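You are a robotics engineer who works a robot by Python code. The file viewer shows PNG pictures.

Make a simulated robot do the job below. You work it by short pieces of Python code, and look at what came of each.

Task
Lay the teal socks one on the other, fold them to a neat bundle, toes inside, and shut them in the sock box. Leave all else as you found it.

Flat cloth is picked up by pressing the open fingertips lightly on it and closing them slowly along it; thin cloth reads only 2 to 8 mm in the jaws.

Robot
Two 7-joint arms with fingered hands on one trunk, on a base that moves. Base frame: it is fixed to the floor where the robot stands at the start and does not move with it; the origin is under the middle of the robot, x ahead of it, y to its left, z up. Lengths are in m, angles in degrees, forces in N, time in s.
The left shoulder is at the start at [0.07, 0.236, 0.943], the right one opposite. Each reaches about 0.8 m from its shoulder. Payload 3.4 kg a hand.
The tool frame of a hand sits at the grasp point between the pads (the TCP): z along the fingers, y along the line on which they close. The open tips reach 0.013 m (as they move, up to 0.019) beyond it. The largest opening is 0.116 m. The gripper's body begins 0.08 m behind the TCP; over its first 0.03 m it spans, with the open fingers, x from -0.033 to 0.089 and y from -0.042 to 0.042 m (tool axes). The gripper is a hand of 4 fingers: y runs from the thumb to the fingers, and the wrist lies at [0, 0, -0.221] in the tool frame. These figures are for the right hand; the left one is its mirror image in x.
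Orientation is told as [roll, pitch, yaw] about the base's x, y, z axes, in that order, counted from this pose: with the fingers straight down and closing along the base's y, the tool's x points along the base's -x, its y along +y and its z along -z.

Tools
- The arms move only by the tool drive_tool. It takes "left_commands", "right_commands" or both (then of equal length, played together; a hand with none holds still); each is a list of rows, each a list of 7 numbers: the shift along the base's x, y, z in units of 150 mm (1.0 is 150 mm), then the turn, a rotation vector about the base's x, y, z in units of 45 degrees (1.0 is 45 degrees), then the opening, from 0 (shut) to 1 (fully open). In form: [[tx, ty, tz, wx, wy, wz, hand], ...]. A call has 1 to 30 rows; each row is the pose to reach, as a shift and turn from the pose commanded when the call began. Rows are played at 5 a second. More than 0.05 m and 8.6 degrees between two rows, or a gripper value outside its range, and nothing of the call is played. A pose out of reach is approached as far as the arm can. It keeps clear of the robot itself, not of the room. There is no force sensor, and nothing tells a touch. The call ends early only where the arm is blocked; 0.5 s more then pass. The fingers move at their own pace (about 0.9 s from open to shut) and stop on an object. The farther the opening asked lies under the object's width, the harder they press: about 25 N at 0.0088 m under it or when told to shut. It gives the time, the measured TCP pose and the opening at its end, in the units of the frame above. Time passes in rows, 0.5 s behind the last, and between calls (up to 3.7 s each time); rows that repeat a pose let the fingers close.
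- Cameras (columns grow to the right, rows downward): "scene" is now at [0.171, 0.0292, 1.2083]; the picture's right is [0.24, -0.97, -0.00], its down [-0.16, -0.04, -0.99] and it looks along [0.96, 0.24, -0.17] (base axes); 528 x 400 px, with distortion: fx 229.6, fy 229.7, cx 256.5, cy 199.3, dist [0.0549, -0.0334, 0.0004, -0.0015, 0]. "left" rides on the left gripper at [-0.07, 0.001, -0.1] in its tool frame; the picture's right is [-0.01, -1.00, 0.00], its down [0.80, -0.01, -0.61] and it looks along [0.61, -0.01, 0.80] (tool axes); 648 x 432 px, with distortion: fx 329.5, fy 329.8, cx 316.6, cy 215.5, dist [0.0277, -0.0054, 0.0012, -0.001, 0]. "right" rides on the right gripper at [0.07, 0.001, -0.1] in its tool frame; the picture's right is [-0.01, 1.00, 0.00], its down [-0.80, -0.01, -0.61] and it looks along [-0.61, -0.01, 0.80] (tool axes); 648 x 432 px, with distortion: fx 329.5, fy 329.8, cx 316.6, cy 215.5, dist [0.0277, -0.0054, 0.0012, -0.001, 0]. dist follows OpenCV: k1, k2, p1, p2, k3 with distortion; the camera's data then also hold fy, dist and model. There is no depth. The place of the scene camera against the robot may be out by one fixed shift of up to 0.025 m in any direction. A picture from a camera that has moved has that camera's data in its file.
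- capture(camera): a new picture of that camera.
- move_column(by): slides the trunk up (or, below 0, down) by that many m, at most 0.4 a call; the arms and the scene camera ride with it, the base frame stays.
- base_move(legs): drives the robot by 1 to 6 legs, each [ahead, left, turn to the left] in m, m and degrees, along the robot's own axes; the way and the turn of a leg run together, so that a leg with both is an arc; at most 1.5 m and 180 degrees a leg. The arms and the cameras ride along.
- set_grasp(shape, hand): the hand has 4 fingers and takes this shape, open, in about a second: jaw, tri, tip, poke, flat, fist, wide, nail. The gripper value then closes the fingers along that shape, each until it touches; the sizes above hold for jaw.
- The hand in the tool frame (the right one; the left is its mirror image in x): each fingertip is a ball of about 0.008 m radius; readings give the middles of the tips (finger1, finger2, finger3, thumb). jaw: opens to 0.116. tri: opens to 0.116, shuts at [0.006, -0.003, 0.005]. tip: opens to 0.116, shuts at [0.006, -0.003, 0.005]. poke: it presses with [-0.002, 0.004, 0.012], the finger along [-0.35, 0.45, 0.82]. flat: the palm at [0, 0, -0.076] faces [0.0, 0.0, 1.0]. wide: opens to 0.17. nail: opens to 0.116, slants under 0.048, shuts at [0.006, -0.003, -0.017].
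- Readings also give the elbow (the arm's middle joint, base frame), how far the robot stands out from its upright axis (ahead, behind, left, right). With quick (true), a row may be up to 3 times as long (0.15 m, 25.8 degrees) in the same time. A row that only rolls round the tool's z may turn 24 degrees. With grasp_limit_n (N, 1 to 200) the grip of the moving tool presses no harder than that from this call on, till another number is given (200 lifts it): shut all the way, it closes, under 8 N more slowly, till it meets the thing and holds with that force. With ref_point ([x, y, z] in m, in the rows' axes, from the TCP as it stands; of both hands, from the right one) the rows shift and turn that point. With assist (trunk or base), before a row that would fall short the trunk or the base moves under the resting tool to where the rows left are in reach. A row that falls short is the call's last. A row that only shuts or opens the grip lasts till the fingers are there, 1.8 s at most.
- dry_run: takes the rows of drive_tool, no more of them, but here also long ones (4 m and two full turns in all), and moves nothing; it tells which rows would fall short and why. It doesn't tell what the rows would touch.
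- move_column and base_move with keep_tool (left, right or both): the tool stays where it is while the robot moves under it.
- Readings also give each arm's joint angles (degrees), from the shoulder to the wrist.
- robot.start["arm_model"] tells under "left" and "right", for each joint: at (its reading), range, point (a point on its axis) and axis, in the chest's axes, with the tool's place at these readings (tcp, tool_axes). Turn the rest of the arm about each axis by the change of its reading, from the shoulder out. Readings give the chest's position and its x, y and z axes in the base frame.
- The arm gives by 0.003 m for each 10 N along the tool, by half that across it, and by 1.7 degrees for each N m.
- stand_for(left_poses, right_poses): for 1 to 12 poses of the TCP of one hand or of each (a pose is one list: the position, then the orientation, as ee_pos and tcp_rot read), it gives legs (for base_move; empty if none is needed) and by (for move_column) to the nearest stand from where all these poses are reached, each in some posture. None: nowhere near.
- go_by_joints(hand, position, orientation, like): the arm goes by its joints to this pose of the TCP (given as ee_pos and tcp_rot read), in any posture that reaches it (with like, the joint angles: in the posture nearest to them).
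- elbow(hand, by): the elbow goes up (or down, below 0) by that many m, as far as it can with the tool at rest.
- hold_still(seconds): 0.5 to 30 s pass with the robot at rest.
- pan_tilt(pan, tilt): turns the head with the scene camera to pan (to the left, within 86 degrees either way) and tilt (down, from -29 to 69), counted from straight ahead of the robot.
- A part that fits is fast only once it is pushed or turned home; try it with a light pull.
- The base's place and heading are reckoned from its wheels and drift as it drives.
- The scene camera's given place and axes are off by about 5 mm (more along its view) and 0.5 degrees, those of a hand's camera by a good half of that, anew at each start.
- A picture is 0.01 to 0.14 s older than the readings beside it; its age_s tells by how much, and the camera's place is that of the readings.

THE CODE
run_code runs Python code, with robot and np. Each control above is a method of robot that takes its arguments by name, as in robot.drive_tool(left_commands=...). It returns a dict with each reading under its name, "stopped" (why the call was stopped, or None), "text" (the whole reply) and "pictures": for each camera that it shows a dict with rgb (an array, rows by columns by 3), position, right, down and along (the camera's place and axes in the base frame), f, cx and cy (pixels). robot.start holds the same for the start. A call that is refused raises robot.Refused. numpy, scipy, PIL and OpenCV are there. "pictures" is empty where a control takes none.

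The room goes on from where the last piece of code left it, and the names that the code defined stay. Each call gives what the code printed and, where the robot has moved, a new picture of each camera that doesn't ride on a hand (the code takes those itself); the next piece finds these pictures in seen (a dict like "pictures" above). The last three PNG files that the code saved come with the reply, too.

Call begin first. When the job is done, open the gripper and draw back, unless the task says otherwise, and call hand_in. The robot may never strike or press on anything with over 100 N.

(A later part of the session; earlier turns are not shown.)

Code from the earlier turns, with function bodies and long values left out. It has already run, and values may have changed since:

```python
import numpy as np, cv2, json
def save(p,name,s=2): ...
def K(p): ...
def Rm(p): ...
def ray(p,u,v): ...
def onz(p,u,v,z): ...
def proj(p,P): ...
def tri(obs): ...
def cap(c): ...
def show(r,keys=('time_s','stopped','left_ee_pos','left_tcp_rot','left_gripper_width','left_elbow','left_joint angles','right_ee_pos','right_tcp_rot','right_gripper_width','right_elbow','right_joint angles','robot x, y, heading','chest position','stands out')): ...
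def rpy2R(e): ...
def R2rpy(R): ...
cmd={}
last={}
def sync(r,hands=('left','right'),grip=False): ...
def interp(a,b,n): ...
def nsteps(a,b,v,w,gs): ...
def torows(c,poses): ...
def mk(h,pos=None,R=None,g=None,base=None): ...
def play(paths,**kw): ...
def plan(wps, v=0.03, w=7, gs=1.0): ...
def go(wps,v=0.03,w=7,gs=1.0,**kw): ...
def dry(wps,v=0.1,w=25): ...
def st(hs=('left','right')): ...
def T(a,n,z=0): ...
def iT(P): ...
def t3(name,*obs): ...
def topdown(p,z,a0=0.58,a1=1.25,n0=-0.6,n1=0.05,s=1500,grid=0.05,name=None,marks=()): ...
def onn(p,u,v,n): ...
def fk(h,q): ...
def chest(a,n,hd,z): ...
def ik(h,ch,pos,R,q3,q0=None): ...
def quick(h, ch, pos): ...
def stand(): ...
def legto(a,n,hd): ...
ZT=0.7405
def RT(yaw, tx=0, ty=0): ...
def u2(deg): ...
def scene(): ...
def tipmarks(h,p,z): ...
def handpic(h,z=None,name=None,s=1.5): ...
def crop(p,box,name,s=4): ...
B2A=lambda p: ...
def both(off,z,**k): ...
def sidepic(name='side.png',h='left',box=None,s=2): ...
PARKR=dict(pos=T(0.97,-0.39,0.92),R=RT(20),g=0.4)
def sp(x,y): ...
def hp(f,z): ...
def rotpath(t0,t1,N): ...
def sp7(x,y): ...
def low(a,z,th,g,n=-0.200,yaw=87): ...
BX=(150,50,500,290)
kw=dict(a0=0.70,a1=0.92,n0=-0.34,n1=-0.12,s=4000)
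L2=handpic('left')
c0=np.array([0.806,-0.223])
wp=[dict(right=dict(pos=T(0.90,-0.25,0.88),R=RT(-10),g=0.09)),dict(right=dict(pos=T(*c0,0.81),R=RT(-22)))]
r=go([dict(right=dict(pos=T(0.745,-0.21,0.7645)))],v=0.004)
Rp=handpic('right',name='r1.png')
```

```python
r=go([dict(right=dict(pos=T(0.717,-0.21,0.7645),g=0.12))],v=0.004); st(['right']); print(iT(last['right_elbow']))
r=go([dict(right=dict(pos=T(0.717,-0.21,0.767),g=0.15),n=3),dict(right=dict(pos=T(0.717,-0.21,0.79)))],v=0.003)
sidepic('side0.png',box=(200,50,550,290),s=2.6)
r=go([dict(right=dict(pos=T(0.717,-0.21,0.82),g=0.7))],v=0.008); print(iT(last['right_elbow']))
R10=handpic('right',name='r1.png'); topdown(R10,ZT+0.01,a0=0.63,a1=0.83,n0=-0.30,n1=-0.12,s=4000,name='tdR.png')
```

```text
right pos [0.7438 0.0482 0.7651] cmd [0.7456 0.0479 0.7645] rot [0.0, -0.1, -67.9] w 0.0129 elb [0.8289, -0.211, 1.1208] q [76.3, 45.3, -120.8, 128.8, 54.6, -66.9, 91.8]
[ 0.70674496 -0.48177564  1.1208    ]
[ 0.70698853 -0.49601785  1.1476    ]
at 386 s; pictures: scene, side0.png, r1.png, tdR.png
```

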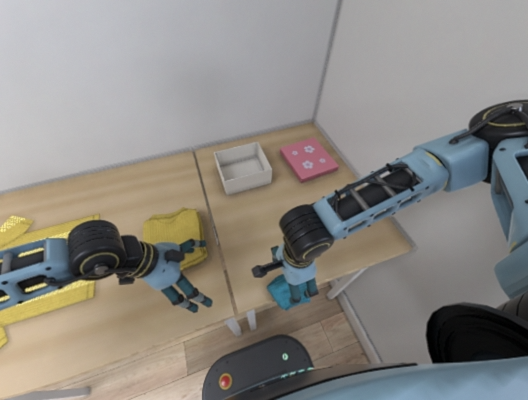

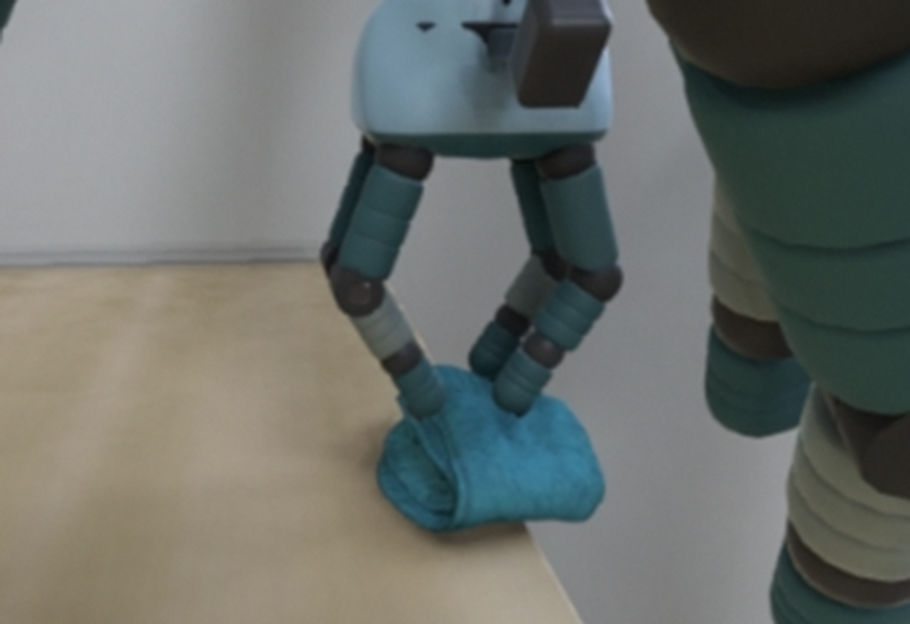

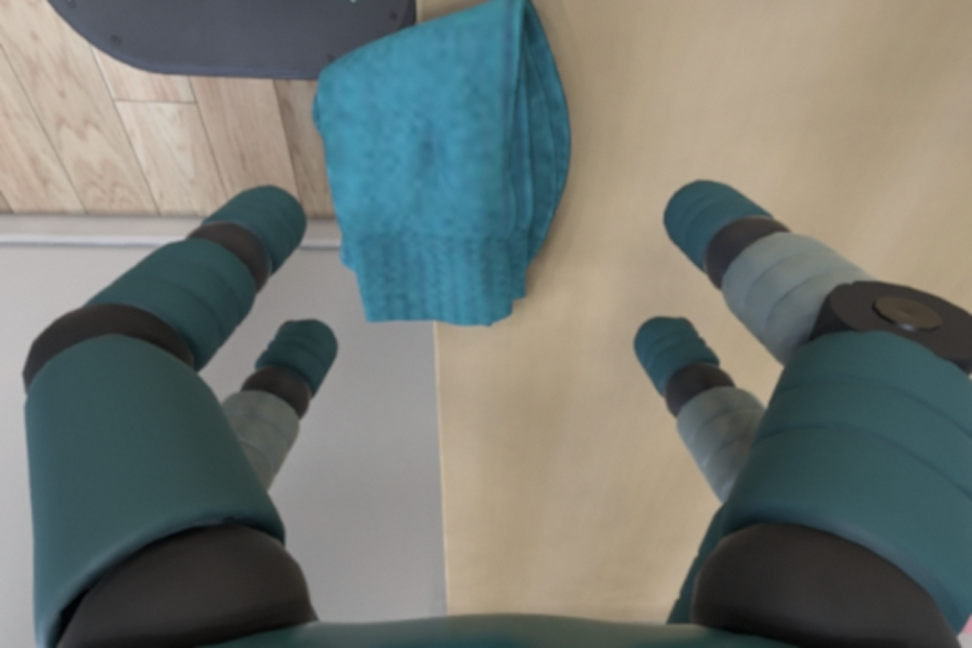

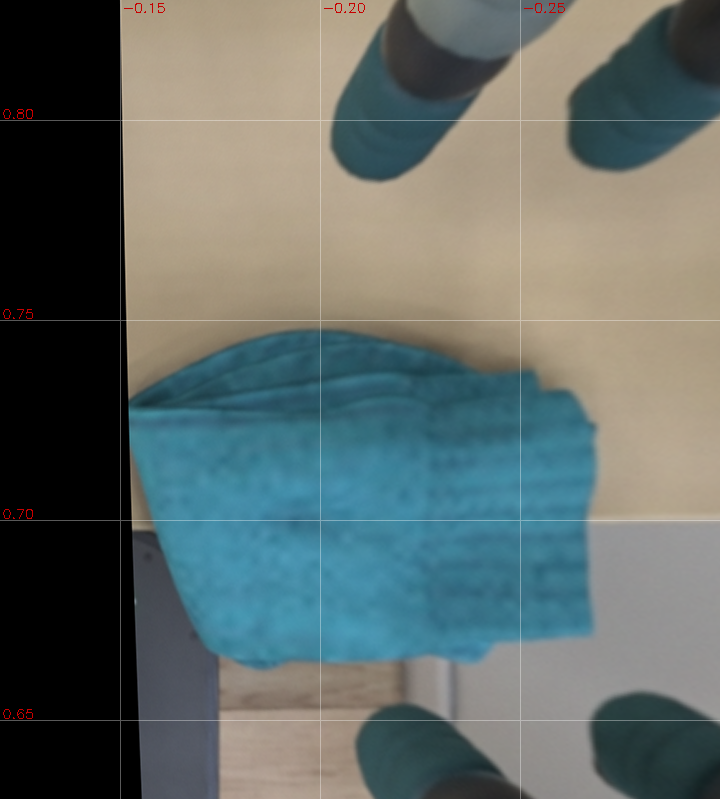

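```python
r=robot.move_column(by=1.23-last['chest position'][2],keep_tool='both'); sync(r); print(r['stopped'])
r=go([dict(left=dict(pos=T(0.68,-0.01,0.84))),dict(left=dict(pos=T(0.665,-0.015,0.79),R=RT(92,0,33)))],v=0.02)
def low2(a,z,th,g,n=-0.206,yaw=-90):
    R=RT(yaw,-th); return dict(right=dict(pos=T(a,n,z)-R@np.array([0,-(0.008+0.058*g),0.005]),R=R,g=g))
wp=[dict(right=dict(pos=T(0.70,-0.206,0.825),R=RT(-90,-20),g=0.6)),dict(right=dict(pos=T(0.64,-0.206,0.79),R=RT(-90,-50))),low2(0.645,0.715,72,0.65)]
print(dry(wp+[low2(0.681,0.715,72,0.65),low2(0.681,0.733,72,0.05)]))
```

```text
None
every row is in reach
right fingertips at the last pose, as now bent (base frame): [[0.72, 0.064, 0.789], [0.733, 0.028, 0.79], [0.705, 0.017, 0.697], [0.692, 0.052, 0.697]]
at 391 s; pictures: scene
```

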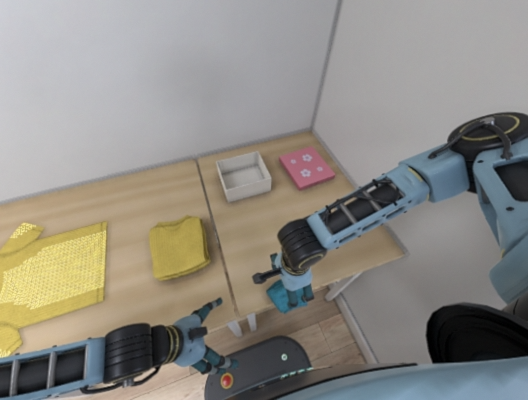

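```python
for w_ in wp:
    r=go([w_],v=0.015,w=5); print(iT(last['right_elbow'])); st(['right'])
    if r['stopped']: break
BX=(150,100,470,340)
sidepic('side1.png',box=BX,s=2.8); Rp=handpic('right')
```

```text
[ 0.70462685 -0.47940844  1.1427    ]
right pos [0.7265 0.0448 0.8272] cmd [0.7282 0.0458 0.825 ] rot [19.8, 0.1, -69.9] w 0.0696 elb [0.8261, -0.2095, 1.1427] q [70.9, 43.9, -127.8, 141.2, 20.6, -80.6, 114.5]
[ 0.60741497 -0.46084022  1.0249    ]
right pos [0.6698 0.0251 0.79  ] cmd [0.6719 0.0253 0.79  ] rot [49.6, 0.1, -70.1] w 0.0697 elb [0.7284, -0.2253, 1.0249] q [30.1, 39.4, -129.2, 125.7, -40.8, -102.7, 118.7]
[ 0.53965277 -0.44234903  0.9955    ]
right pos [0.6828 0.0304 0.7606] cmd [0.6854 0.0302 0.76  ] rot [72.0, -0.1, -69.8] w 0.0752 elb [0.6584, -0.2311, 0.9955] q [10.2, 35.5, -114.2, 99.0, -68.6, -99.8, 123.0]
at 396 s; pictures: scene, side1.png, right.png
```

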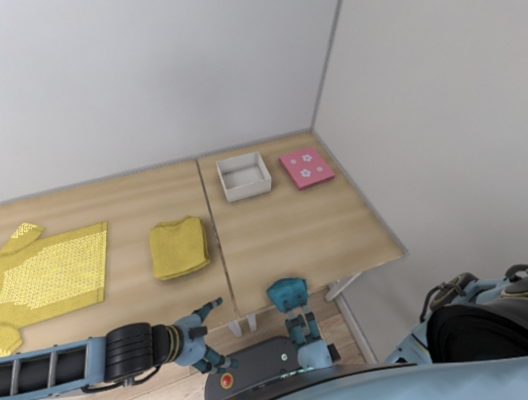

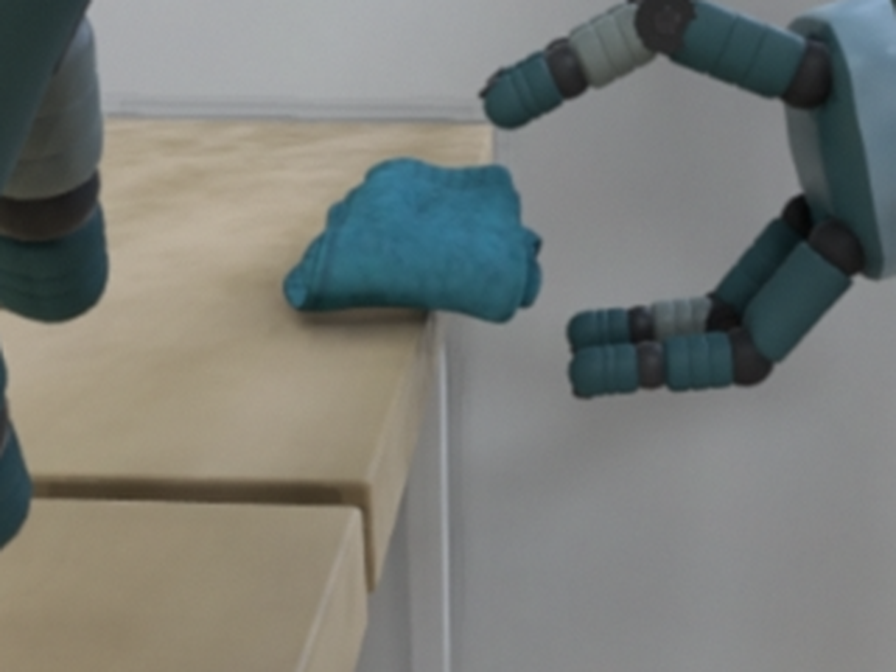

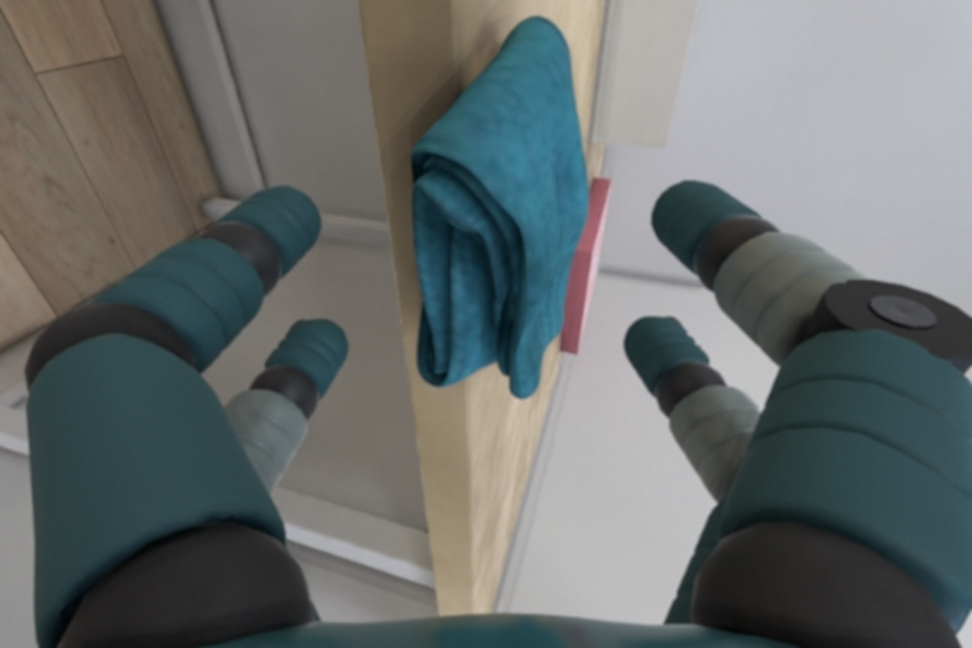

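```python
r=go([low2(0.684,0.716,72,0.65,n=-0.209),low2(0.684,0.729,72,0.6,n=-0.209)],v=0.005); sidepic('side0.png',box=BX,s=2.8); st(['right'])
r=go([low2(0.684,0.731,72,g,n=-0.209) for g in np.linspace(0.56,0.08,14)]+[dict(right=dict(g=0),n=4)],grasp_limit_n=12); sidepic('side1.png',box=BX,s=2.8); st(['right']); print(last['right_fingertips']); Rp=handpic('right')
```

```text
right pos [0.7212 0.0415 0.7713] cmd [0.7222 0.0404 0.7713] rot [71.9, 0.0, -69.8] w 0.0695 elb [0.6734, -0.2375, 1.0026] q [13.9, 38.6, -111.5, 103.6, -66.3, -95.7, 120.9]
right pos [0.7108 0.0373 0.7466] cmd [0.7134 0.0373 0.7446] rot [72.2, 0.1, -69.9] w 0.0186 elb [0.6635, -0.2283, 0.9956] q [11.4, 35.5, -111.1, 96.1, -67.0, -95.2, 124.9]
[[0.0194, 0.0108, 0.0027], [-0.0188, 0.0123, 0.0033], [-0.0197, -0.0109, 0.002], [0.0189, -0.0124, 0.0018]]
at 403 s; pictures: scene, side0.png, side1.png, right.png
```

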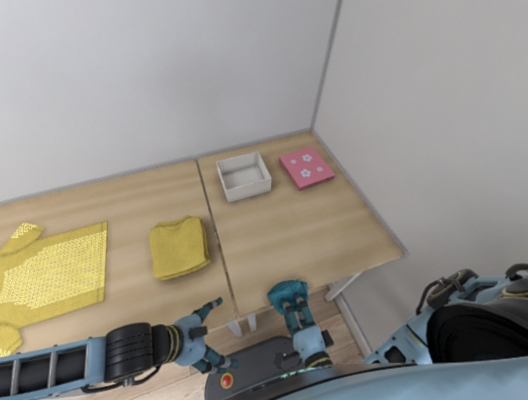

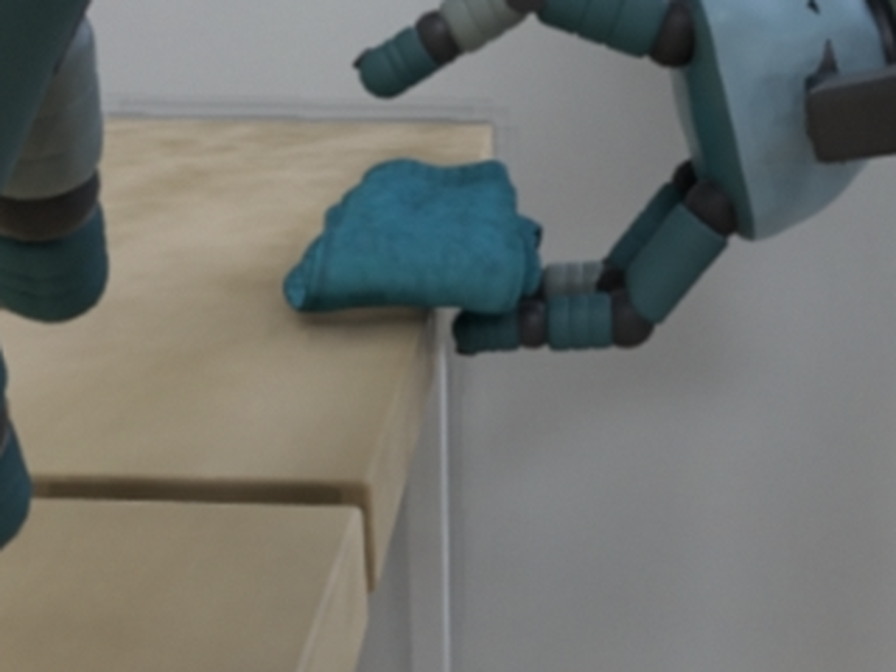

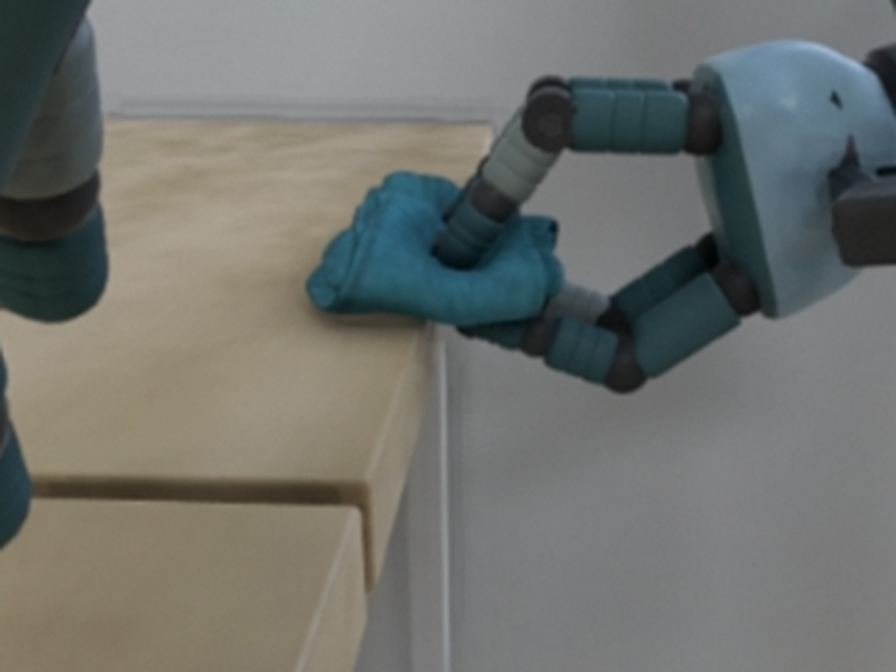

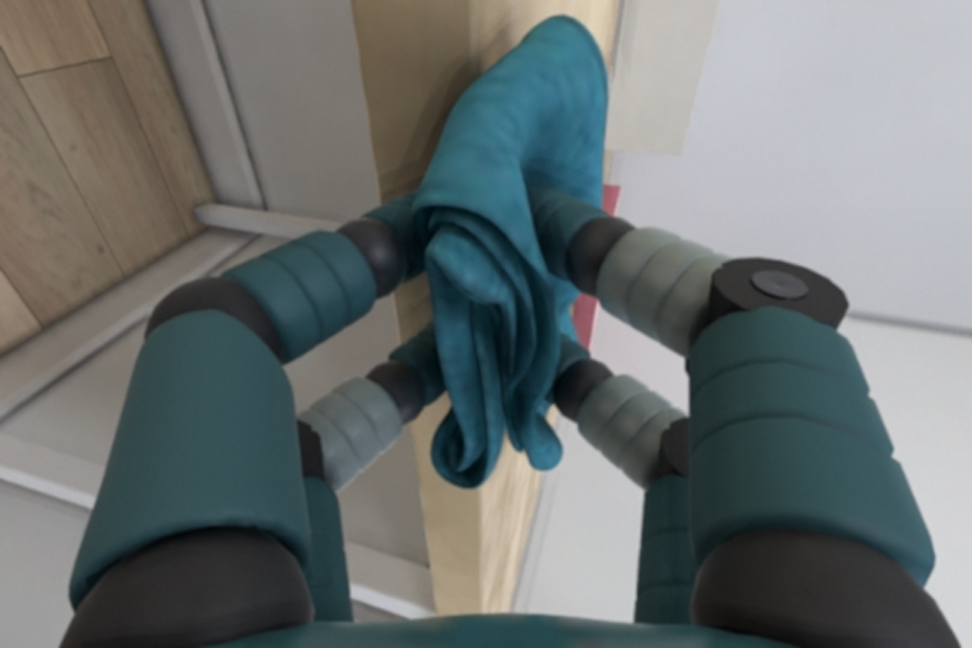

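```python
r=go([dict(right=dict(pos=T(0.683,-0.209,0.775))),dict(right=dict(pos=T(0.71,-0.209,0.80),R=RT(-90,-62)))],v=0.005,w=3); st(['right']); sidepic('side0.png',box=(100,40,470,300),s=2.4)
wp=[dict(right=dict(pos=T(0.78,-0.205,0.83),R=RT(-90,-40))),dict(right=dict(pos=T(0.86,-0.20,0.86),R=RT(-90,-30)))]
print(dry(wp))
r=go([dict(left=dict(pos=T(0.70,0.0,0.86))),dict(left=dict(pos=T(0.84,0.03,0.90),R=RT(88,0,30)))])
for w_ in wp:
    r=go([w_],v=0.008,w=3); print(iT(last['right_elbow'])); st(['right'])
    if r['stopped']: break
sidepic('side1.png',box=(140,40,510,300),s=2.4); Rp=handpic('right')
```

```text
right pos [0.737  0.0459 0.7999] cmd [0.7387 0.0464 0.8   ] rot [61.9, -0.1, -69.8] w 0.0133 elb [0.6979, -0.2602, 1.0287] q [18.1, 45.7, -108.7, 119.6, -55.3, -90.9, 111.6]
every row is in reach
right fingertips at the last pose, as now bent (base frame): [[0.879, 0.128, 0.863], [0.892, 0.092, 0.862], [0.874, 0.086, 0.852], [0.86, 0.121, 0.851]]
[ 0.60737698 -0.502755    1.0671    ]
right pos [0.8023 0.0746 0.8301] cmd [0.8031 0.0741 0.83  ] rot [39.8, 0.0, -69.8] w 0.0132 elb [0.7427, -0.2647, 1.0671] q [31.8, 51.5, -93.0, 133.8, -10.6, -82.7, 93.2]
[ 0.65112346 -0.49132805  1.0885    ]
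right pos [0.8748 0.1063 0.86  ] cmd [0.8765 0.1062 0.86  ] rot [29.9, 0.3, -70.0] w 0.0128 elb [0.7799, -0.239, 1.0885] q [44.0, 47.9, -80.8, 125.8, 21.0, -80.3, 80.0]
at 414 s; pictures: scene, side0.png, side1.png, right.png
```

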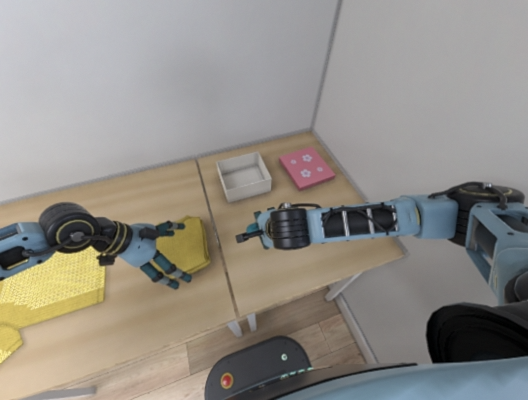

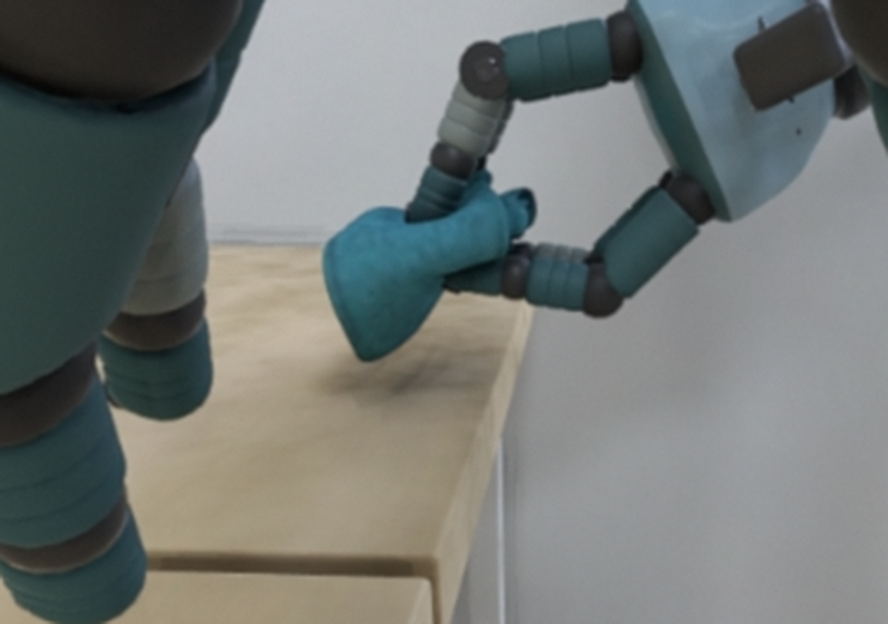

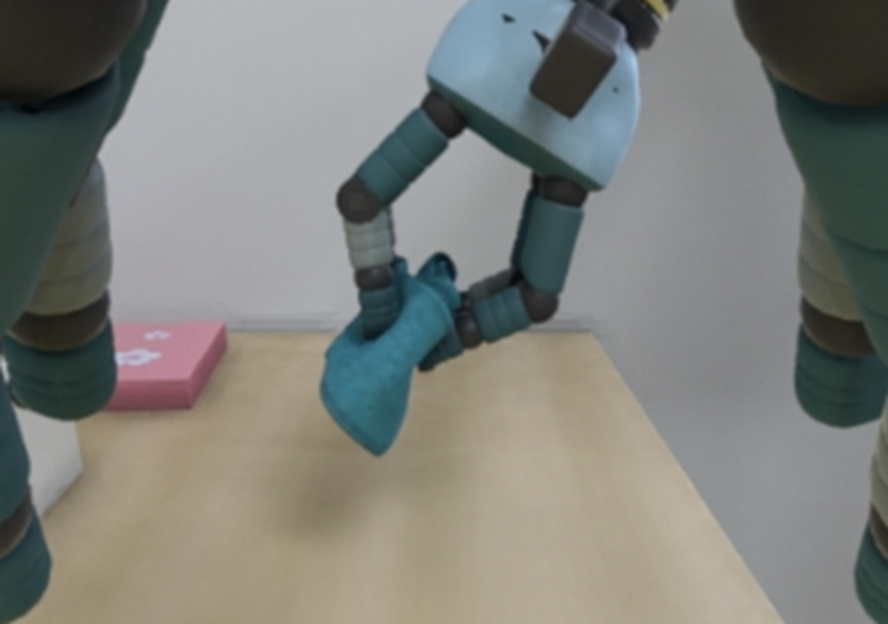

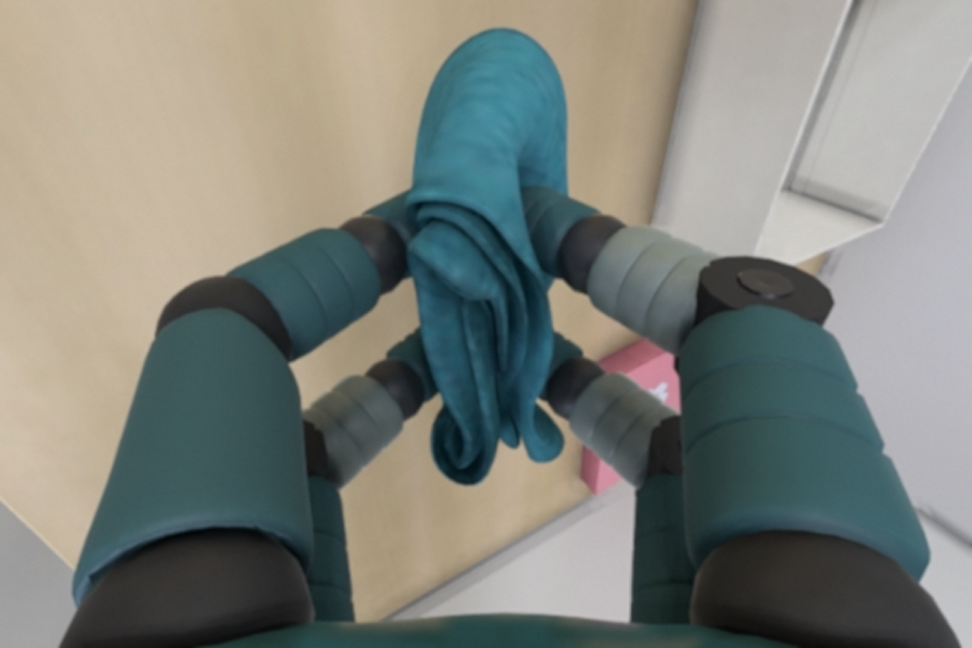

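```python
r=go([dict(right=dict(pos=T(0.92,-0.22,0.91)))],v=0.01); print(iT(last['right_elbow']))
r=go([dict(left=dict(pos=T(0.86,0.10,0.98),R=RT(40,0,0)))])
lg=legto(0.43,-0.115,25); print(lg)
r=robot.base_move(legs=[lg]); sync(r); print(r['stopped'],stand(),iT(last['right_elbow']),iT(cmd['right'][0]),iT(cmd['left'][0])); st()
r=robot.pan_tilt(pan=-35,tilt=45)
ch=(np.array([*last['chest position'][:2],1.08]),np.array(last['chest axes']).T)
for nm,p,R in [('box',T(1.122,-0.2,0.77),RT(0,-30)),('box up',T(1.122,-0.2,0.90),RT(0,-30)),('box v',T(1.122,-0.22,0.80),RT(0,0)),('lid',T(1.10,-0.455,0.755),RT(3)),('lid on',T(1.12,-0.206,0.82),RT(-90)),('lid on2',T(1.12,-0.206,0.82),RT(90))]:
    for q3 in (-90,-125):
        q,e,el=ik('right',ch,p,R,q3); print(' ',nm,round(e,3),q.round(0),el.round(3))
```

```text
[ 0.67151617 -0.494068    1.1137    ]
[-0.01025018801745109, -0.04576049015417211, 24.9]
None [ 0.43937953 -0.11437426 24.9       ] [ 0.82607967 -0.40155246  1.1183    ] [ 0.93796723 -0.05087162  0.9099    ] [0.75227423 0.21550351 0.9807    ]
left pos [0.6332 0.4598 0.9807] cmd [0.6332 0.4598 0.9807] rot [-0.3, 0.2, 85.2] w 0.116 elb [0.342, 0.5343, 1.251] q [96.4, 50.1, -103.4, 115.6, -90.0, 80.2, 15.3]
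right pos [0.8988 0.273  0.9099] cmd [0.8988 0.273  0.9099] rot [29.8, 0.3, -45.1] w 0.0128 elb [0.9136, -0.0948, 1.1183] q [51.9, 49.1, -75.1, 120.7, 33.5, -78.8, 71.5]
  box 0.0 [ 76.  56. -90.  57. 119. -65. -74.] [ 0.846 -0.416  1.036]
  box 0.0 [  94.   52. -125.   57.  144.  -57.  -82.] [ 0.856 -0.403  1.078]
  box up 0.0 [ 91.  60. -90.  64. 117. -77. -64.] [ 0.842 -0.431  1.084]
  box up 0.0 [ 112.   56. -125.   64.  137.  -69.  -70.] [ 0.841 -0.423  1.13 ]
  box v 0.0 [ 83.  47. -90.  59.  89. -84. -53.] [ 0.864 -0.378  1.056]
  box v 0.0 [ 101.   43. -125.   59.  112.  -72.  -55.] [ 0.867 -0.364  1.107]
  lid 0.0 [ 75.  72. -90.  58.  94. -75. -82.] [ 0.806 -0.481  1.051]
  lid 0.0 [  98.   69. -125.   58.  108.  -68.  -84.] [ 0.814 -0.473  1.08 ]
  lid on 0.0 [ 86.  46. -90.  60.  89. -86.  39.] [ 0.866 -0.372  1.064]
  lid on 0.0 [ 104.   42. -125.   60.  112.  -74.   36.] [ 0.867 -0.359  1.116]
  lid on2 0.0 [  86.   46.  -90.   60.   89.  -86. -141.] [ 0.866 -0.373  1.064]
  lid on2 0.0 [ 104.   42. -125.   60.  112.  -74. -144.] [ 0.867 -0.359  1.116]
at 421 s; pictures: scene
```

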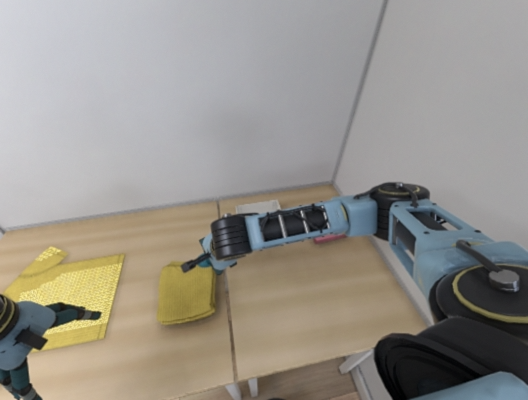

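```python
wp=[dict(right=dict(pos=T(1.0,-0.14,0.91),R=RT(-40,-30)))]
r=go(wp,v=0.012,w=4); print(iT(last['right_elbow']))
r=robot.move_column(by=1.11-last['chest position'][2],keep_tool='both'); sync(r); print(r['stopped'],iT(last['right_elbow'])); st()
r=go([dict(right=dict(pos=T(1.04,-0.12,0.92),R=RT(0,-30)))],v=0.012,w=4); B1=handpic('right',name='b1.png'); print(iT(last['right_elbow']))
r=go([dict(right=dict(pos=T(1.12,-0.20,0.90)))],v=0.012,w=4); B2=handpic('right',name='b2.png'); print(iT(last['right_elbow'])); st(['right'])
```

```text
[ 0.78911074 -0.49142854  1.175     ]
None [ 0.78925412 -0.49775937  1.0864    ]
left pos [0.6335 0.4583 0.9808] cmd [0.6335 0.4583 0.9808] rot [-0.3, 0.1, 85.2] w 0.116 elb [0.335, 0.5248, 1.1729] q [108.1, 49.8, -94.0, 113.1, -75.5, 94.2, 13.7]
right pos [0.9882 0.2093 0.9093] cmd [0.9882 0.2093 0.9093] rot [30.1, 0.2, -20.3] w 0.0128 elb [0.9119, -0.1978, 1.0864] q [64.8, 76.3, -64.6, 121.7, 75.2, -65.3, 21.0]
[ 0.82908117 -0.45032009  1.067     ]
[ 0.83925334 -0.43231322  1.066     ]
right pos [1.12   0.1961 0.899 ] cmd [1.1209 0.1951 0.9   ] rot [30.2, 0.0, 20.4] w 0.0127 elb [0.9365, -0.1192, 1.066] q [70.7, 58.5, -62.2, 65.6, 102.7, -81.2, -62.2]
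at 432 s; pictures: scene, b1.png, b2.png
```

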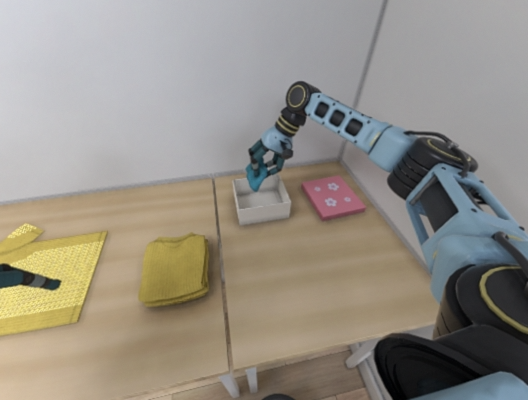

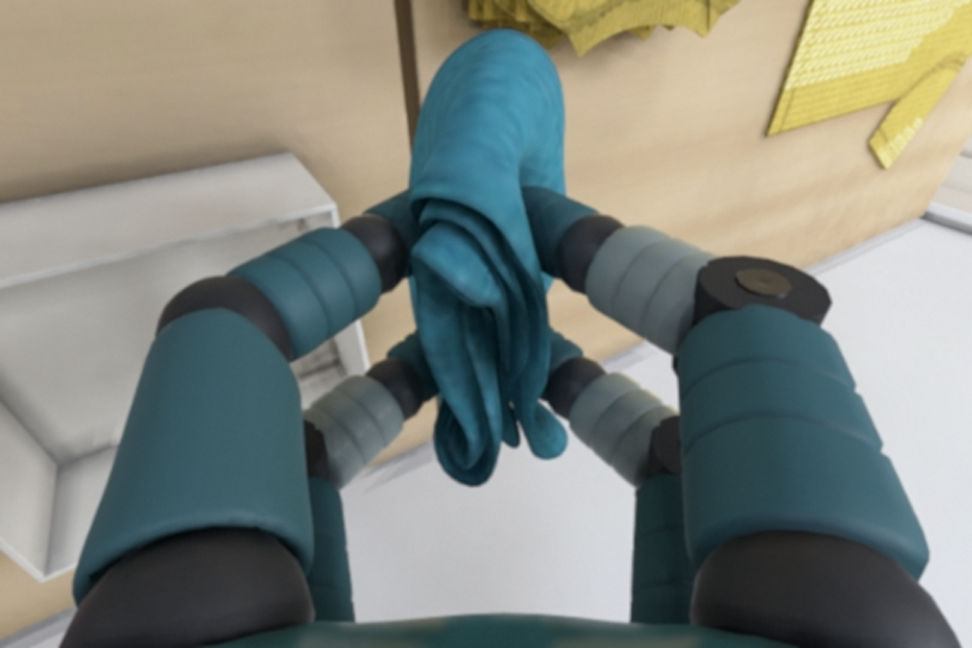

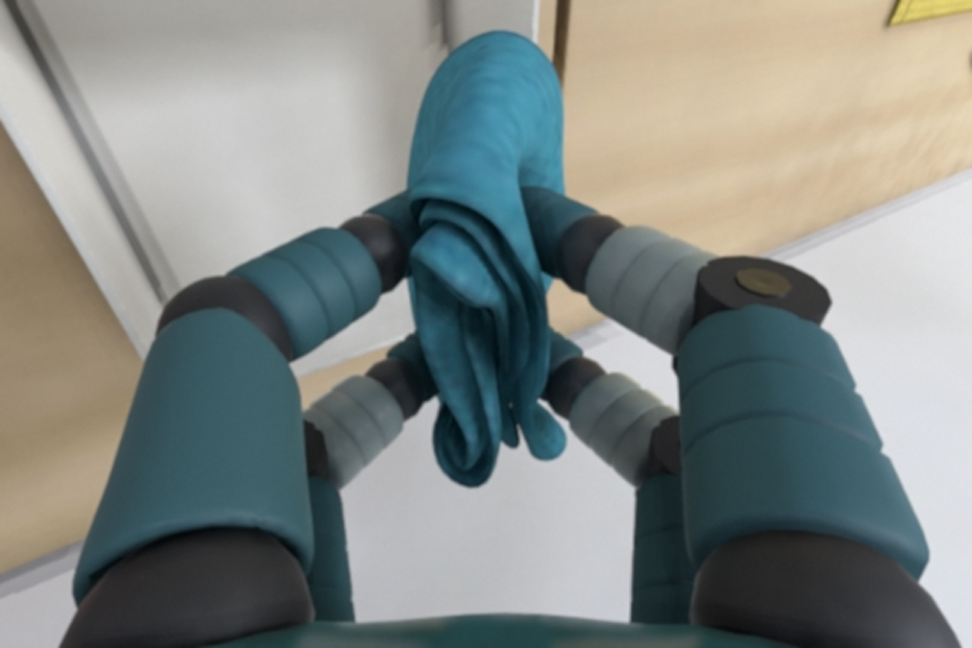

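```python
print('FL bottom',iT(onz(B1,292/1.5,152/1.5,ZT)))
for z in (0.803,0.807,0.811):
    print(z,[ (nm,iT(onz(p,u/1.5,v/1.5,z))[:2].round(4).tolist()) for nm,p,u,v in [('FL',B1,335,206),('BR',B1,40,583),('front',B1,0,283),('left',B2,540,10),('right',B2,0,125),('right',B2,140,360),('back',B2,300,377),('back',B2,400,345)]])
wp=[dict(left=dict(pos=T(0.87,0.10,0.96),R=RT(110,0,10))),dict(left=dict(pos=T(0.93,0.0,0.93),R=RT(130,0,15)))]
print(dry(wp))
wp=[dict(left=dict(pos=T(0.86,0.08,0.96),R=RT(110,0,15))),dict(left=dict(pos=T(0.90,0.0,0.95),R=RT(135,0,28)))]
print(dry(wp))
```

```text
FL bottom [ 1.05225736 -0.12368735  0.7405    ]
0.803 [('FL', [1.0575, -0.1221]), ('BR', [1.2093, -0.2894]), ('front', [1.0598, -0.2358]), ('left', [1.0693, -0.1144]), ('right', [1.0875, -0.2879]), ('right', [1.1706, -0.2863]), ('back', [1.2038, -0.2355]), ('back', [1.2055, -0.187])]
0.807 [('FL', [1.0558, -0.123]), ('BR', [1.2046, -0.2871]), ('front', [1.058, -0.2345]), ('left', [1.0689, -0.1173]), ('right', [1.0866, -0.287]), ('right', [1.168, -0.2854]), ('back', [1.2004, -0.2358]), ('back', [1.2021, -0.1883])]
0.811 [('FL', [1.054, -0.1239]), ('BR', [1.1998, -0.2847]), ('front', [1.0562, -0.2332]), ('left', [1.0684, -0.1203]), ('right', [1.0858, -0.2861]), ('right', [1.1653, -0.2846]), ('back', [1.197, -0.2361]), ('back', [1.1987, -0.1897])]
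every row is in reach
left fingertips at the last pose, as now bent (base frame): [[0.824, 0.269, 0.919], [0.856, 0.251, 0.929], [0.922, 0.365, 0.929], [0.891, 0.383, 0.92]]
every row is in reach
left fingertips at the last pose, as now bent (base frame): [[0.803, 0.254, 0.936], [0.833, 0.24, 0.954], [0.889, 0.359, 0.954], [0.86, 0.373, 0.936]]
at 432 s; pictures: scene
```

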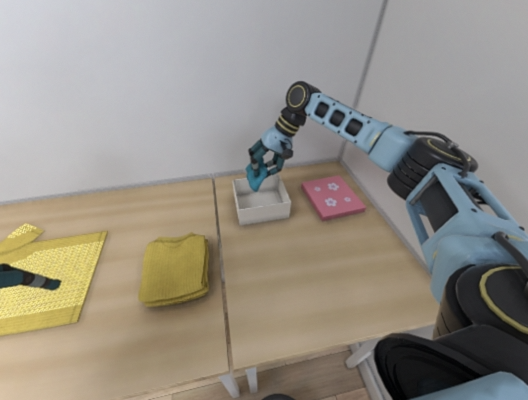

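```python
wp=[dict(left=dict(pos=T(0.86,0.08,0.98),R=RT(110,0,8))),dict(left=dict(pos=T(0.92,0.0,0.99),R=RT(135,0,10)))]
t=dry(wp); print(t)
if 'every row' in t: r=go(wp)
r=go([dict(right=dict(pos=T(1.128,-0.185,0.87))),dict(right=dict(pos=T(1.128,-0.185,0.815)))],v=0.008); st(); print(iT(last['right_elbow']))
sidepic('side0.png',box=(180,40,480,280),s=3); Rp=handpic('right'); crop(scene(),(215,130,325,240),'s1.png',8)
```

```text
every row is in reach
left fingertips at the last pose, as now bent (base frame): [[0.819, 0.262, 0.981], [0.853, 0.246, 0.988], [0.909, 0.366, 0.988], [0.876, 0.381, 0.981]]
left pos [0.8634 0.3132 0.9877] cmd [0.8645 0.3147 0.99  ] rot [0.0, 9.9, 154.8] w 0.116 elb [0.5362, 0.426, 1.1888] q [107.8, 1.1, -95.4, 70.7, -71.6, 81.2, 89.0]
right pos [1.1211 0.2112 0.8149] cmd [1.1232 0.212  0.815 ] rot [30.0, -0.1, 20.2] w 0.0127 elb [0.9322, -0.0974, 1.0373] q [62.8, 52.5, -62.5, 58.7, 101.1, -73.0, -67.9]
[ 0.8426687  -0.41035724  1.0373    ]
at 439 s; pictures: scene, side0.png, right.png, s1.png
```

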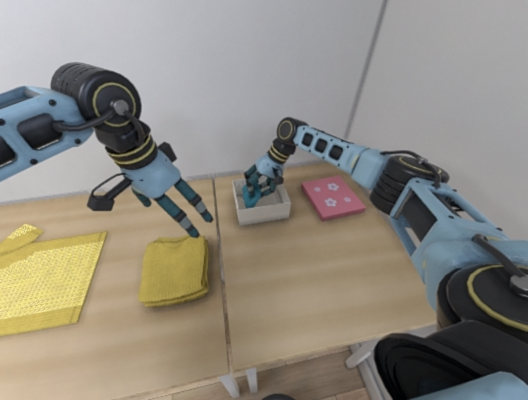

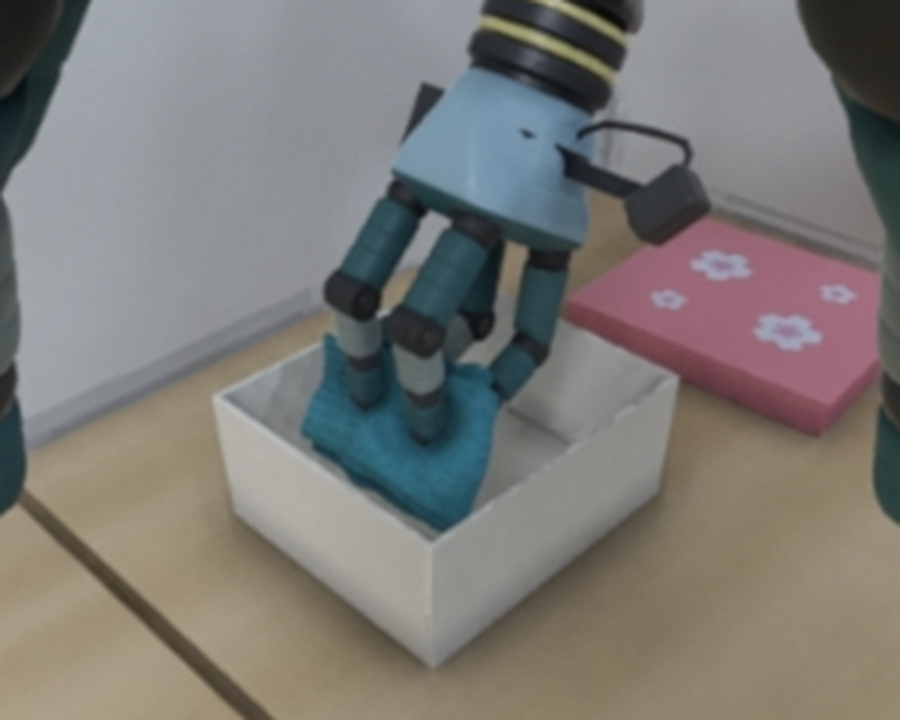

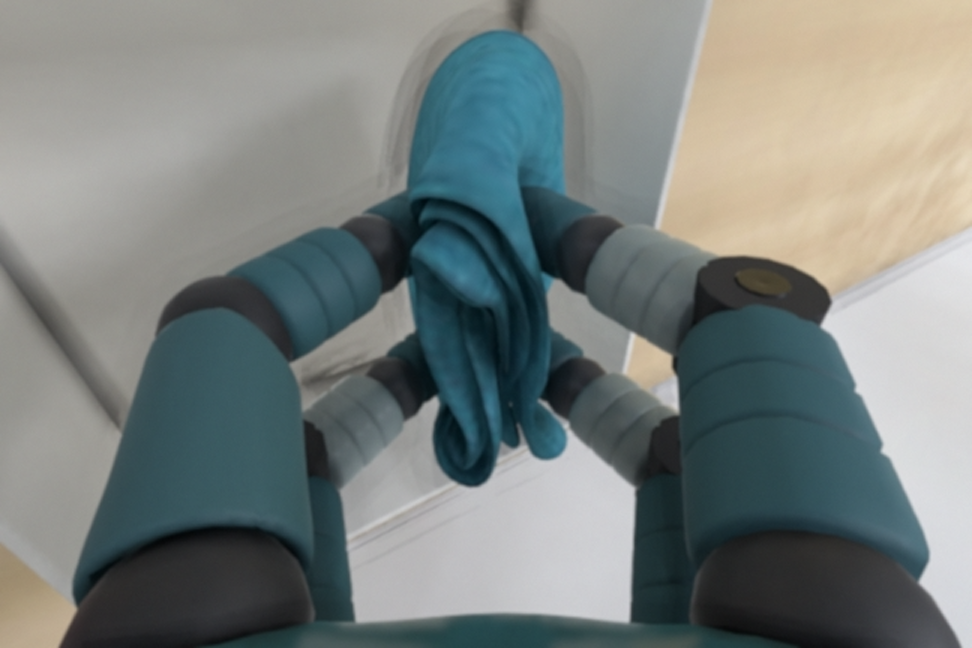

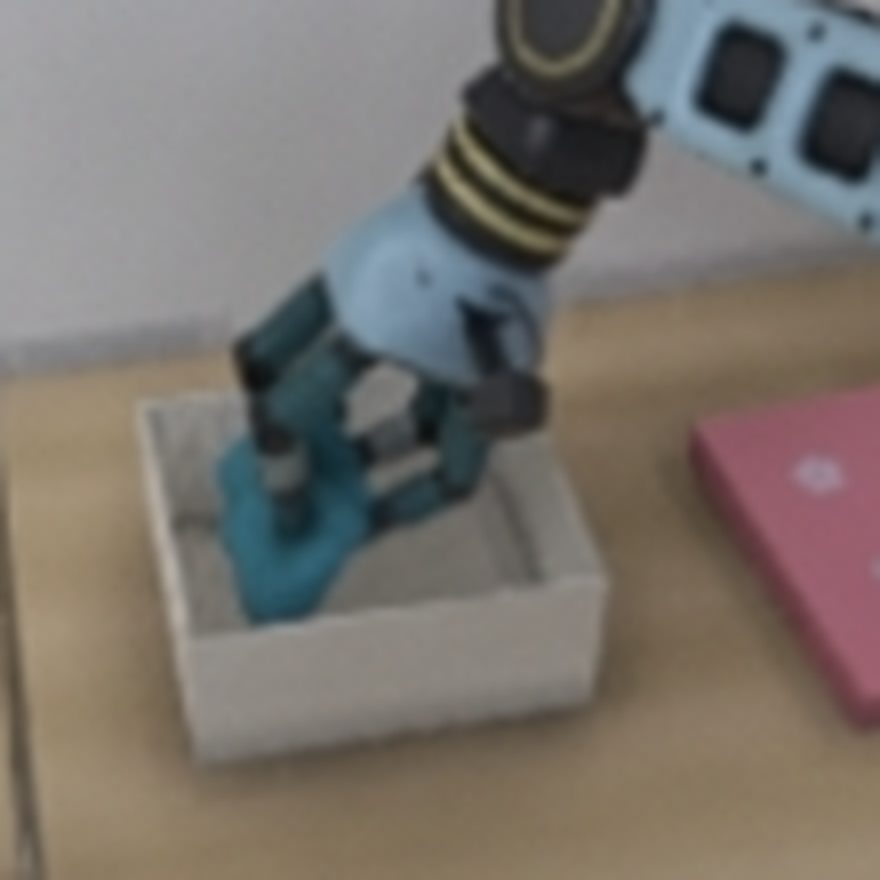

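```python
A_=1.128
r=go([dict(right=dict(pos=T(A_,-0.178,0.802),R=RT(0,-42))),dict(right=dict(pos=T(A_,-0.178,0.787)))],v=0.004,w=3); st(['right']); sidepic('side0.png',box=(200,80,460,280),s=3.4)
r=go([dict(right=dict(pos=T(A_,-0.186,0.777),R=RT(0,-36))),dict(right=dict(pos=T(A_,-0.192,0.768),R=RT(0,-30)))],v=0.003,w=2); st(['right'])
sidepic('side1.png',box=(200,80,460,280),s=3.4); Rp=handpic('right')
```

```text
right pos [1.119  0.2178 0.7873] cmd [1.1209 0.2185 0.787 ] rot [41.9, -0.3, 20.0] w 0.0127 elb [0.9246, -0.0998, 1.0105] q [54.8, 50.4, -55.9, 51.6, 111.3, -68.9, -80.5]
right pos [1.1251 0.2059 0.7698] cmd [1.1256 0.2054 0.768 ] rot [30.1, -0.2, 20.0] w 0.0124 elb [0.9252, -0.0881, 1.023] q [59.4, 49.8, -63.6, 52.5, 102.4, -69.0, -73.6]
at 443 s; pictures: scene, side0.png, side1.png, right.png
```

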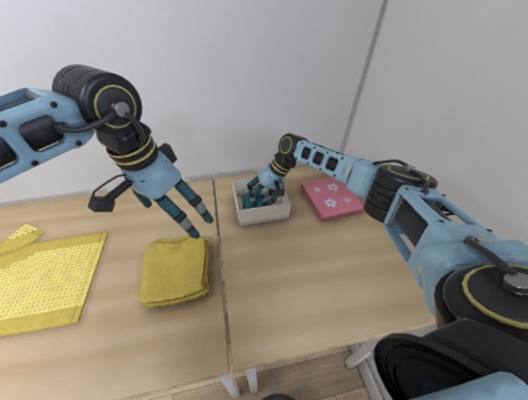

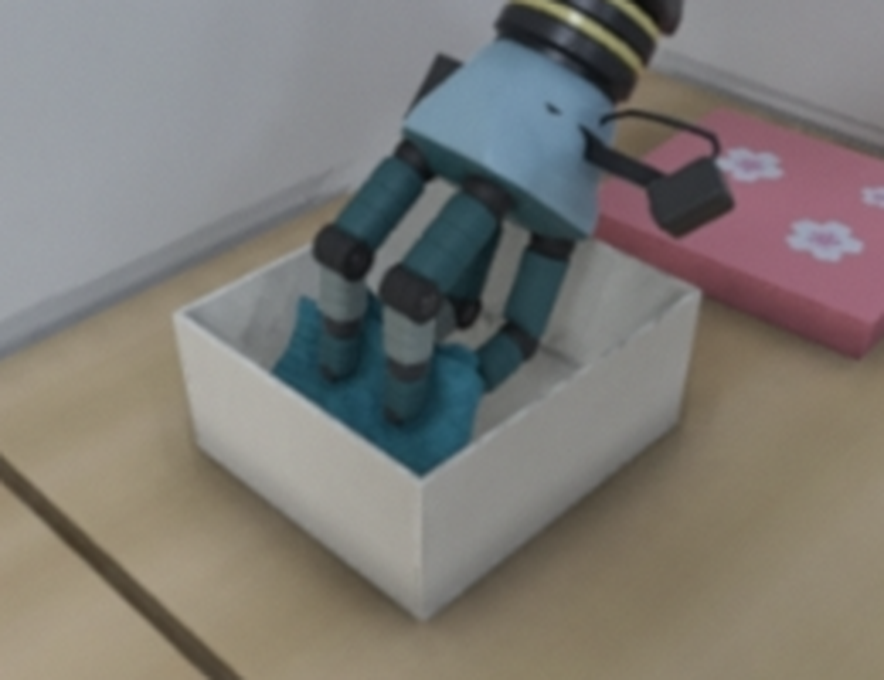

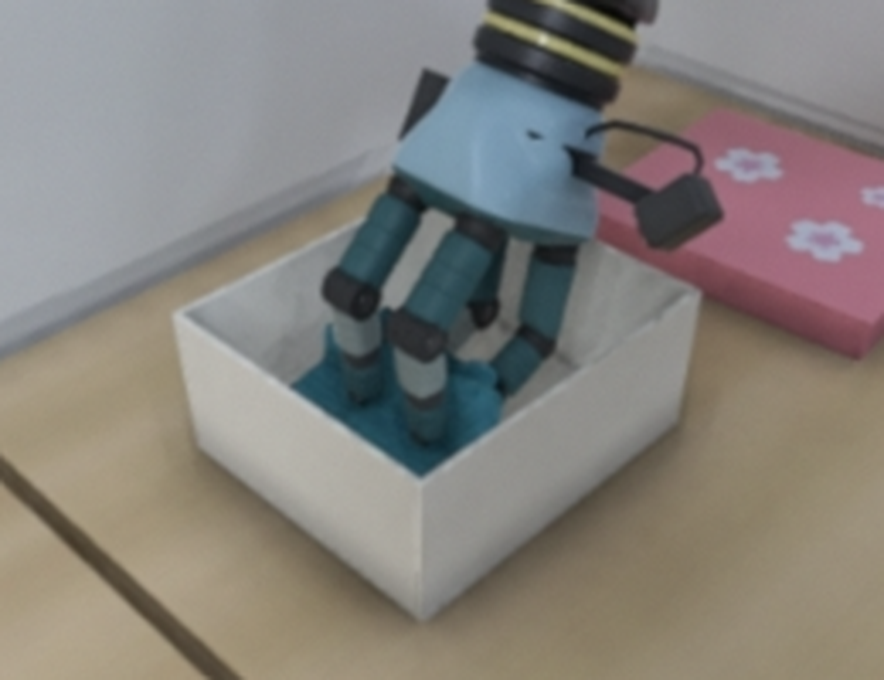

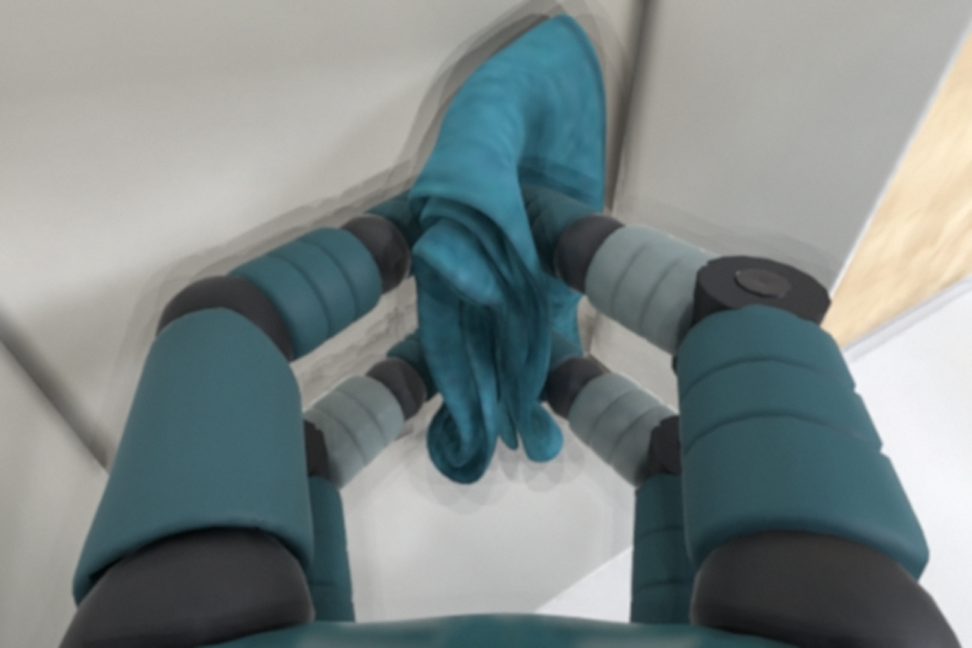

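```python
def low3(n,z,th,g):
    R=RT(0,-th); return dict(right=dict(pos=T(A_,n,z)-R@np.array([0,-(0.008+0.058*g),0.005]),R=R,g=g))
r=go([low3(-0.201,0.757,30,0.12)]+[low3(-0.201,0.756,30,g) for g in (0.2,0.27,0.35)]+[dict(right={},n=2)]); st(['right']); Rp=handpic('right',name='r0.png')
r=go([low3(-0.220,0.755,29,0.42),low3(-0.234,0.755,26,0.68)],v=0.012,gs=0.09); st(['right']); Rp=handpic('right',name='r1.png')
sidepic('side1.png',box=(200,80,460,280),s=3.4)
```

```text
right pos [1.1214 0.2162 0.7747] cmd [1.1212 0.2176 0.7745] rot [29.9, -0.2, 20.2] w 0.041 elb [0.929, -0.0826, 1.0262] q [60.3, 49.0, -63.9, 53.5, 101.5, -69.0, -71.4]
right pos [1.1239 0.2043 0.7799] cmd [1.1262 0.2039 0.7803] rot [26.1, -0.3, 20.2] w 0.0775 elb [0.9308, -0.09, 1.0325] q [61.7, 50.5, -65.0, 55.5, 98.4, -70.8, -68.9]
at 446 s; pictures: scene, r0.png, r1.png, side1.png
```

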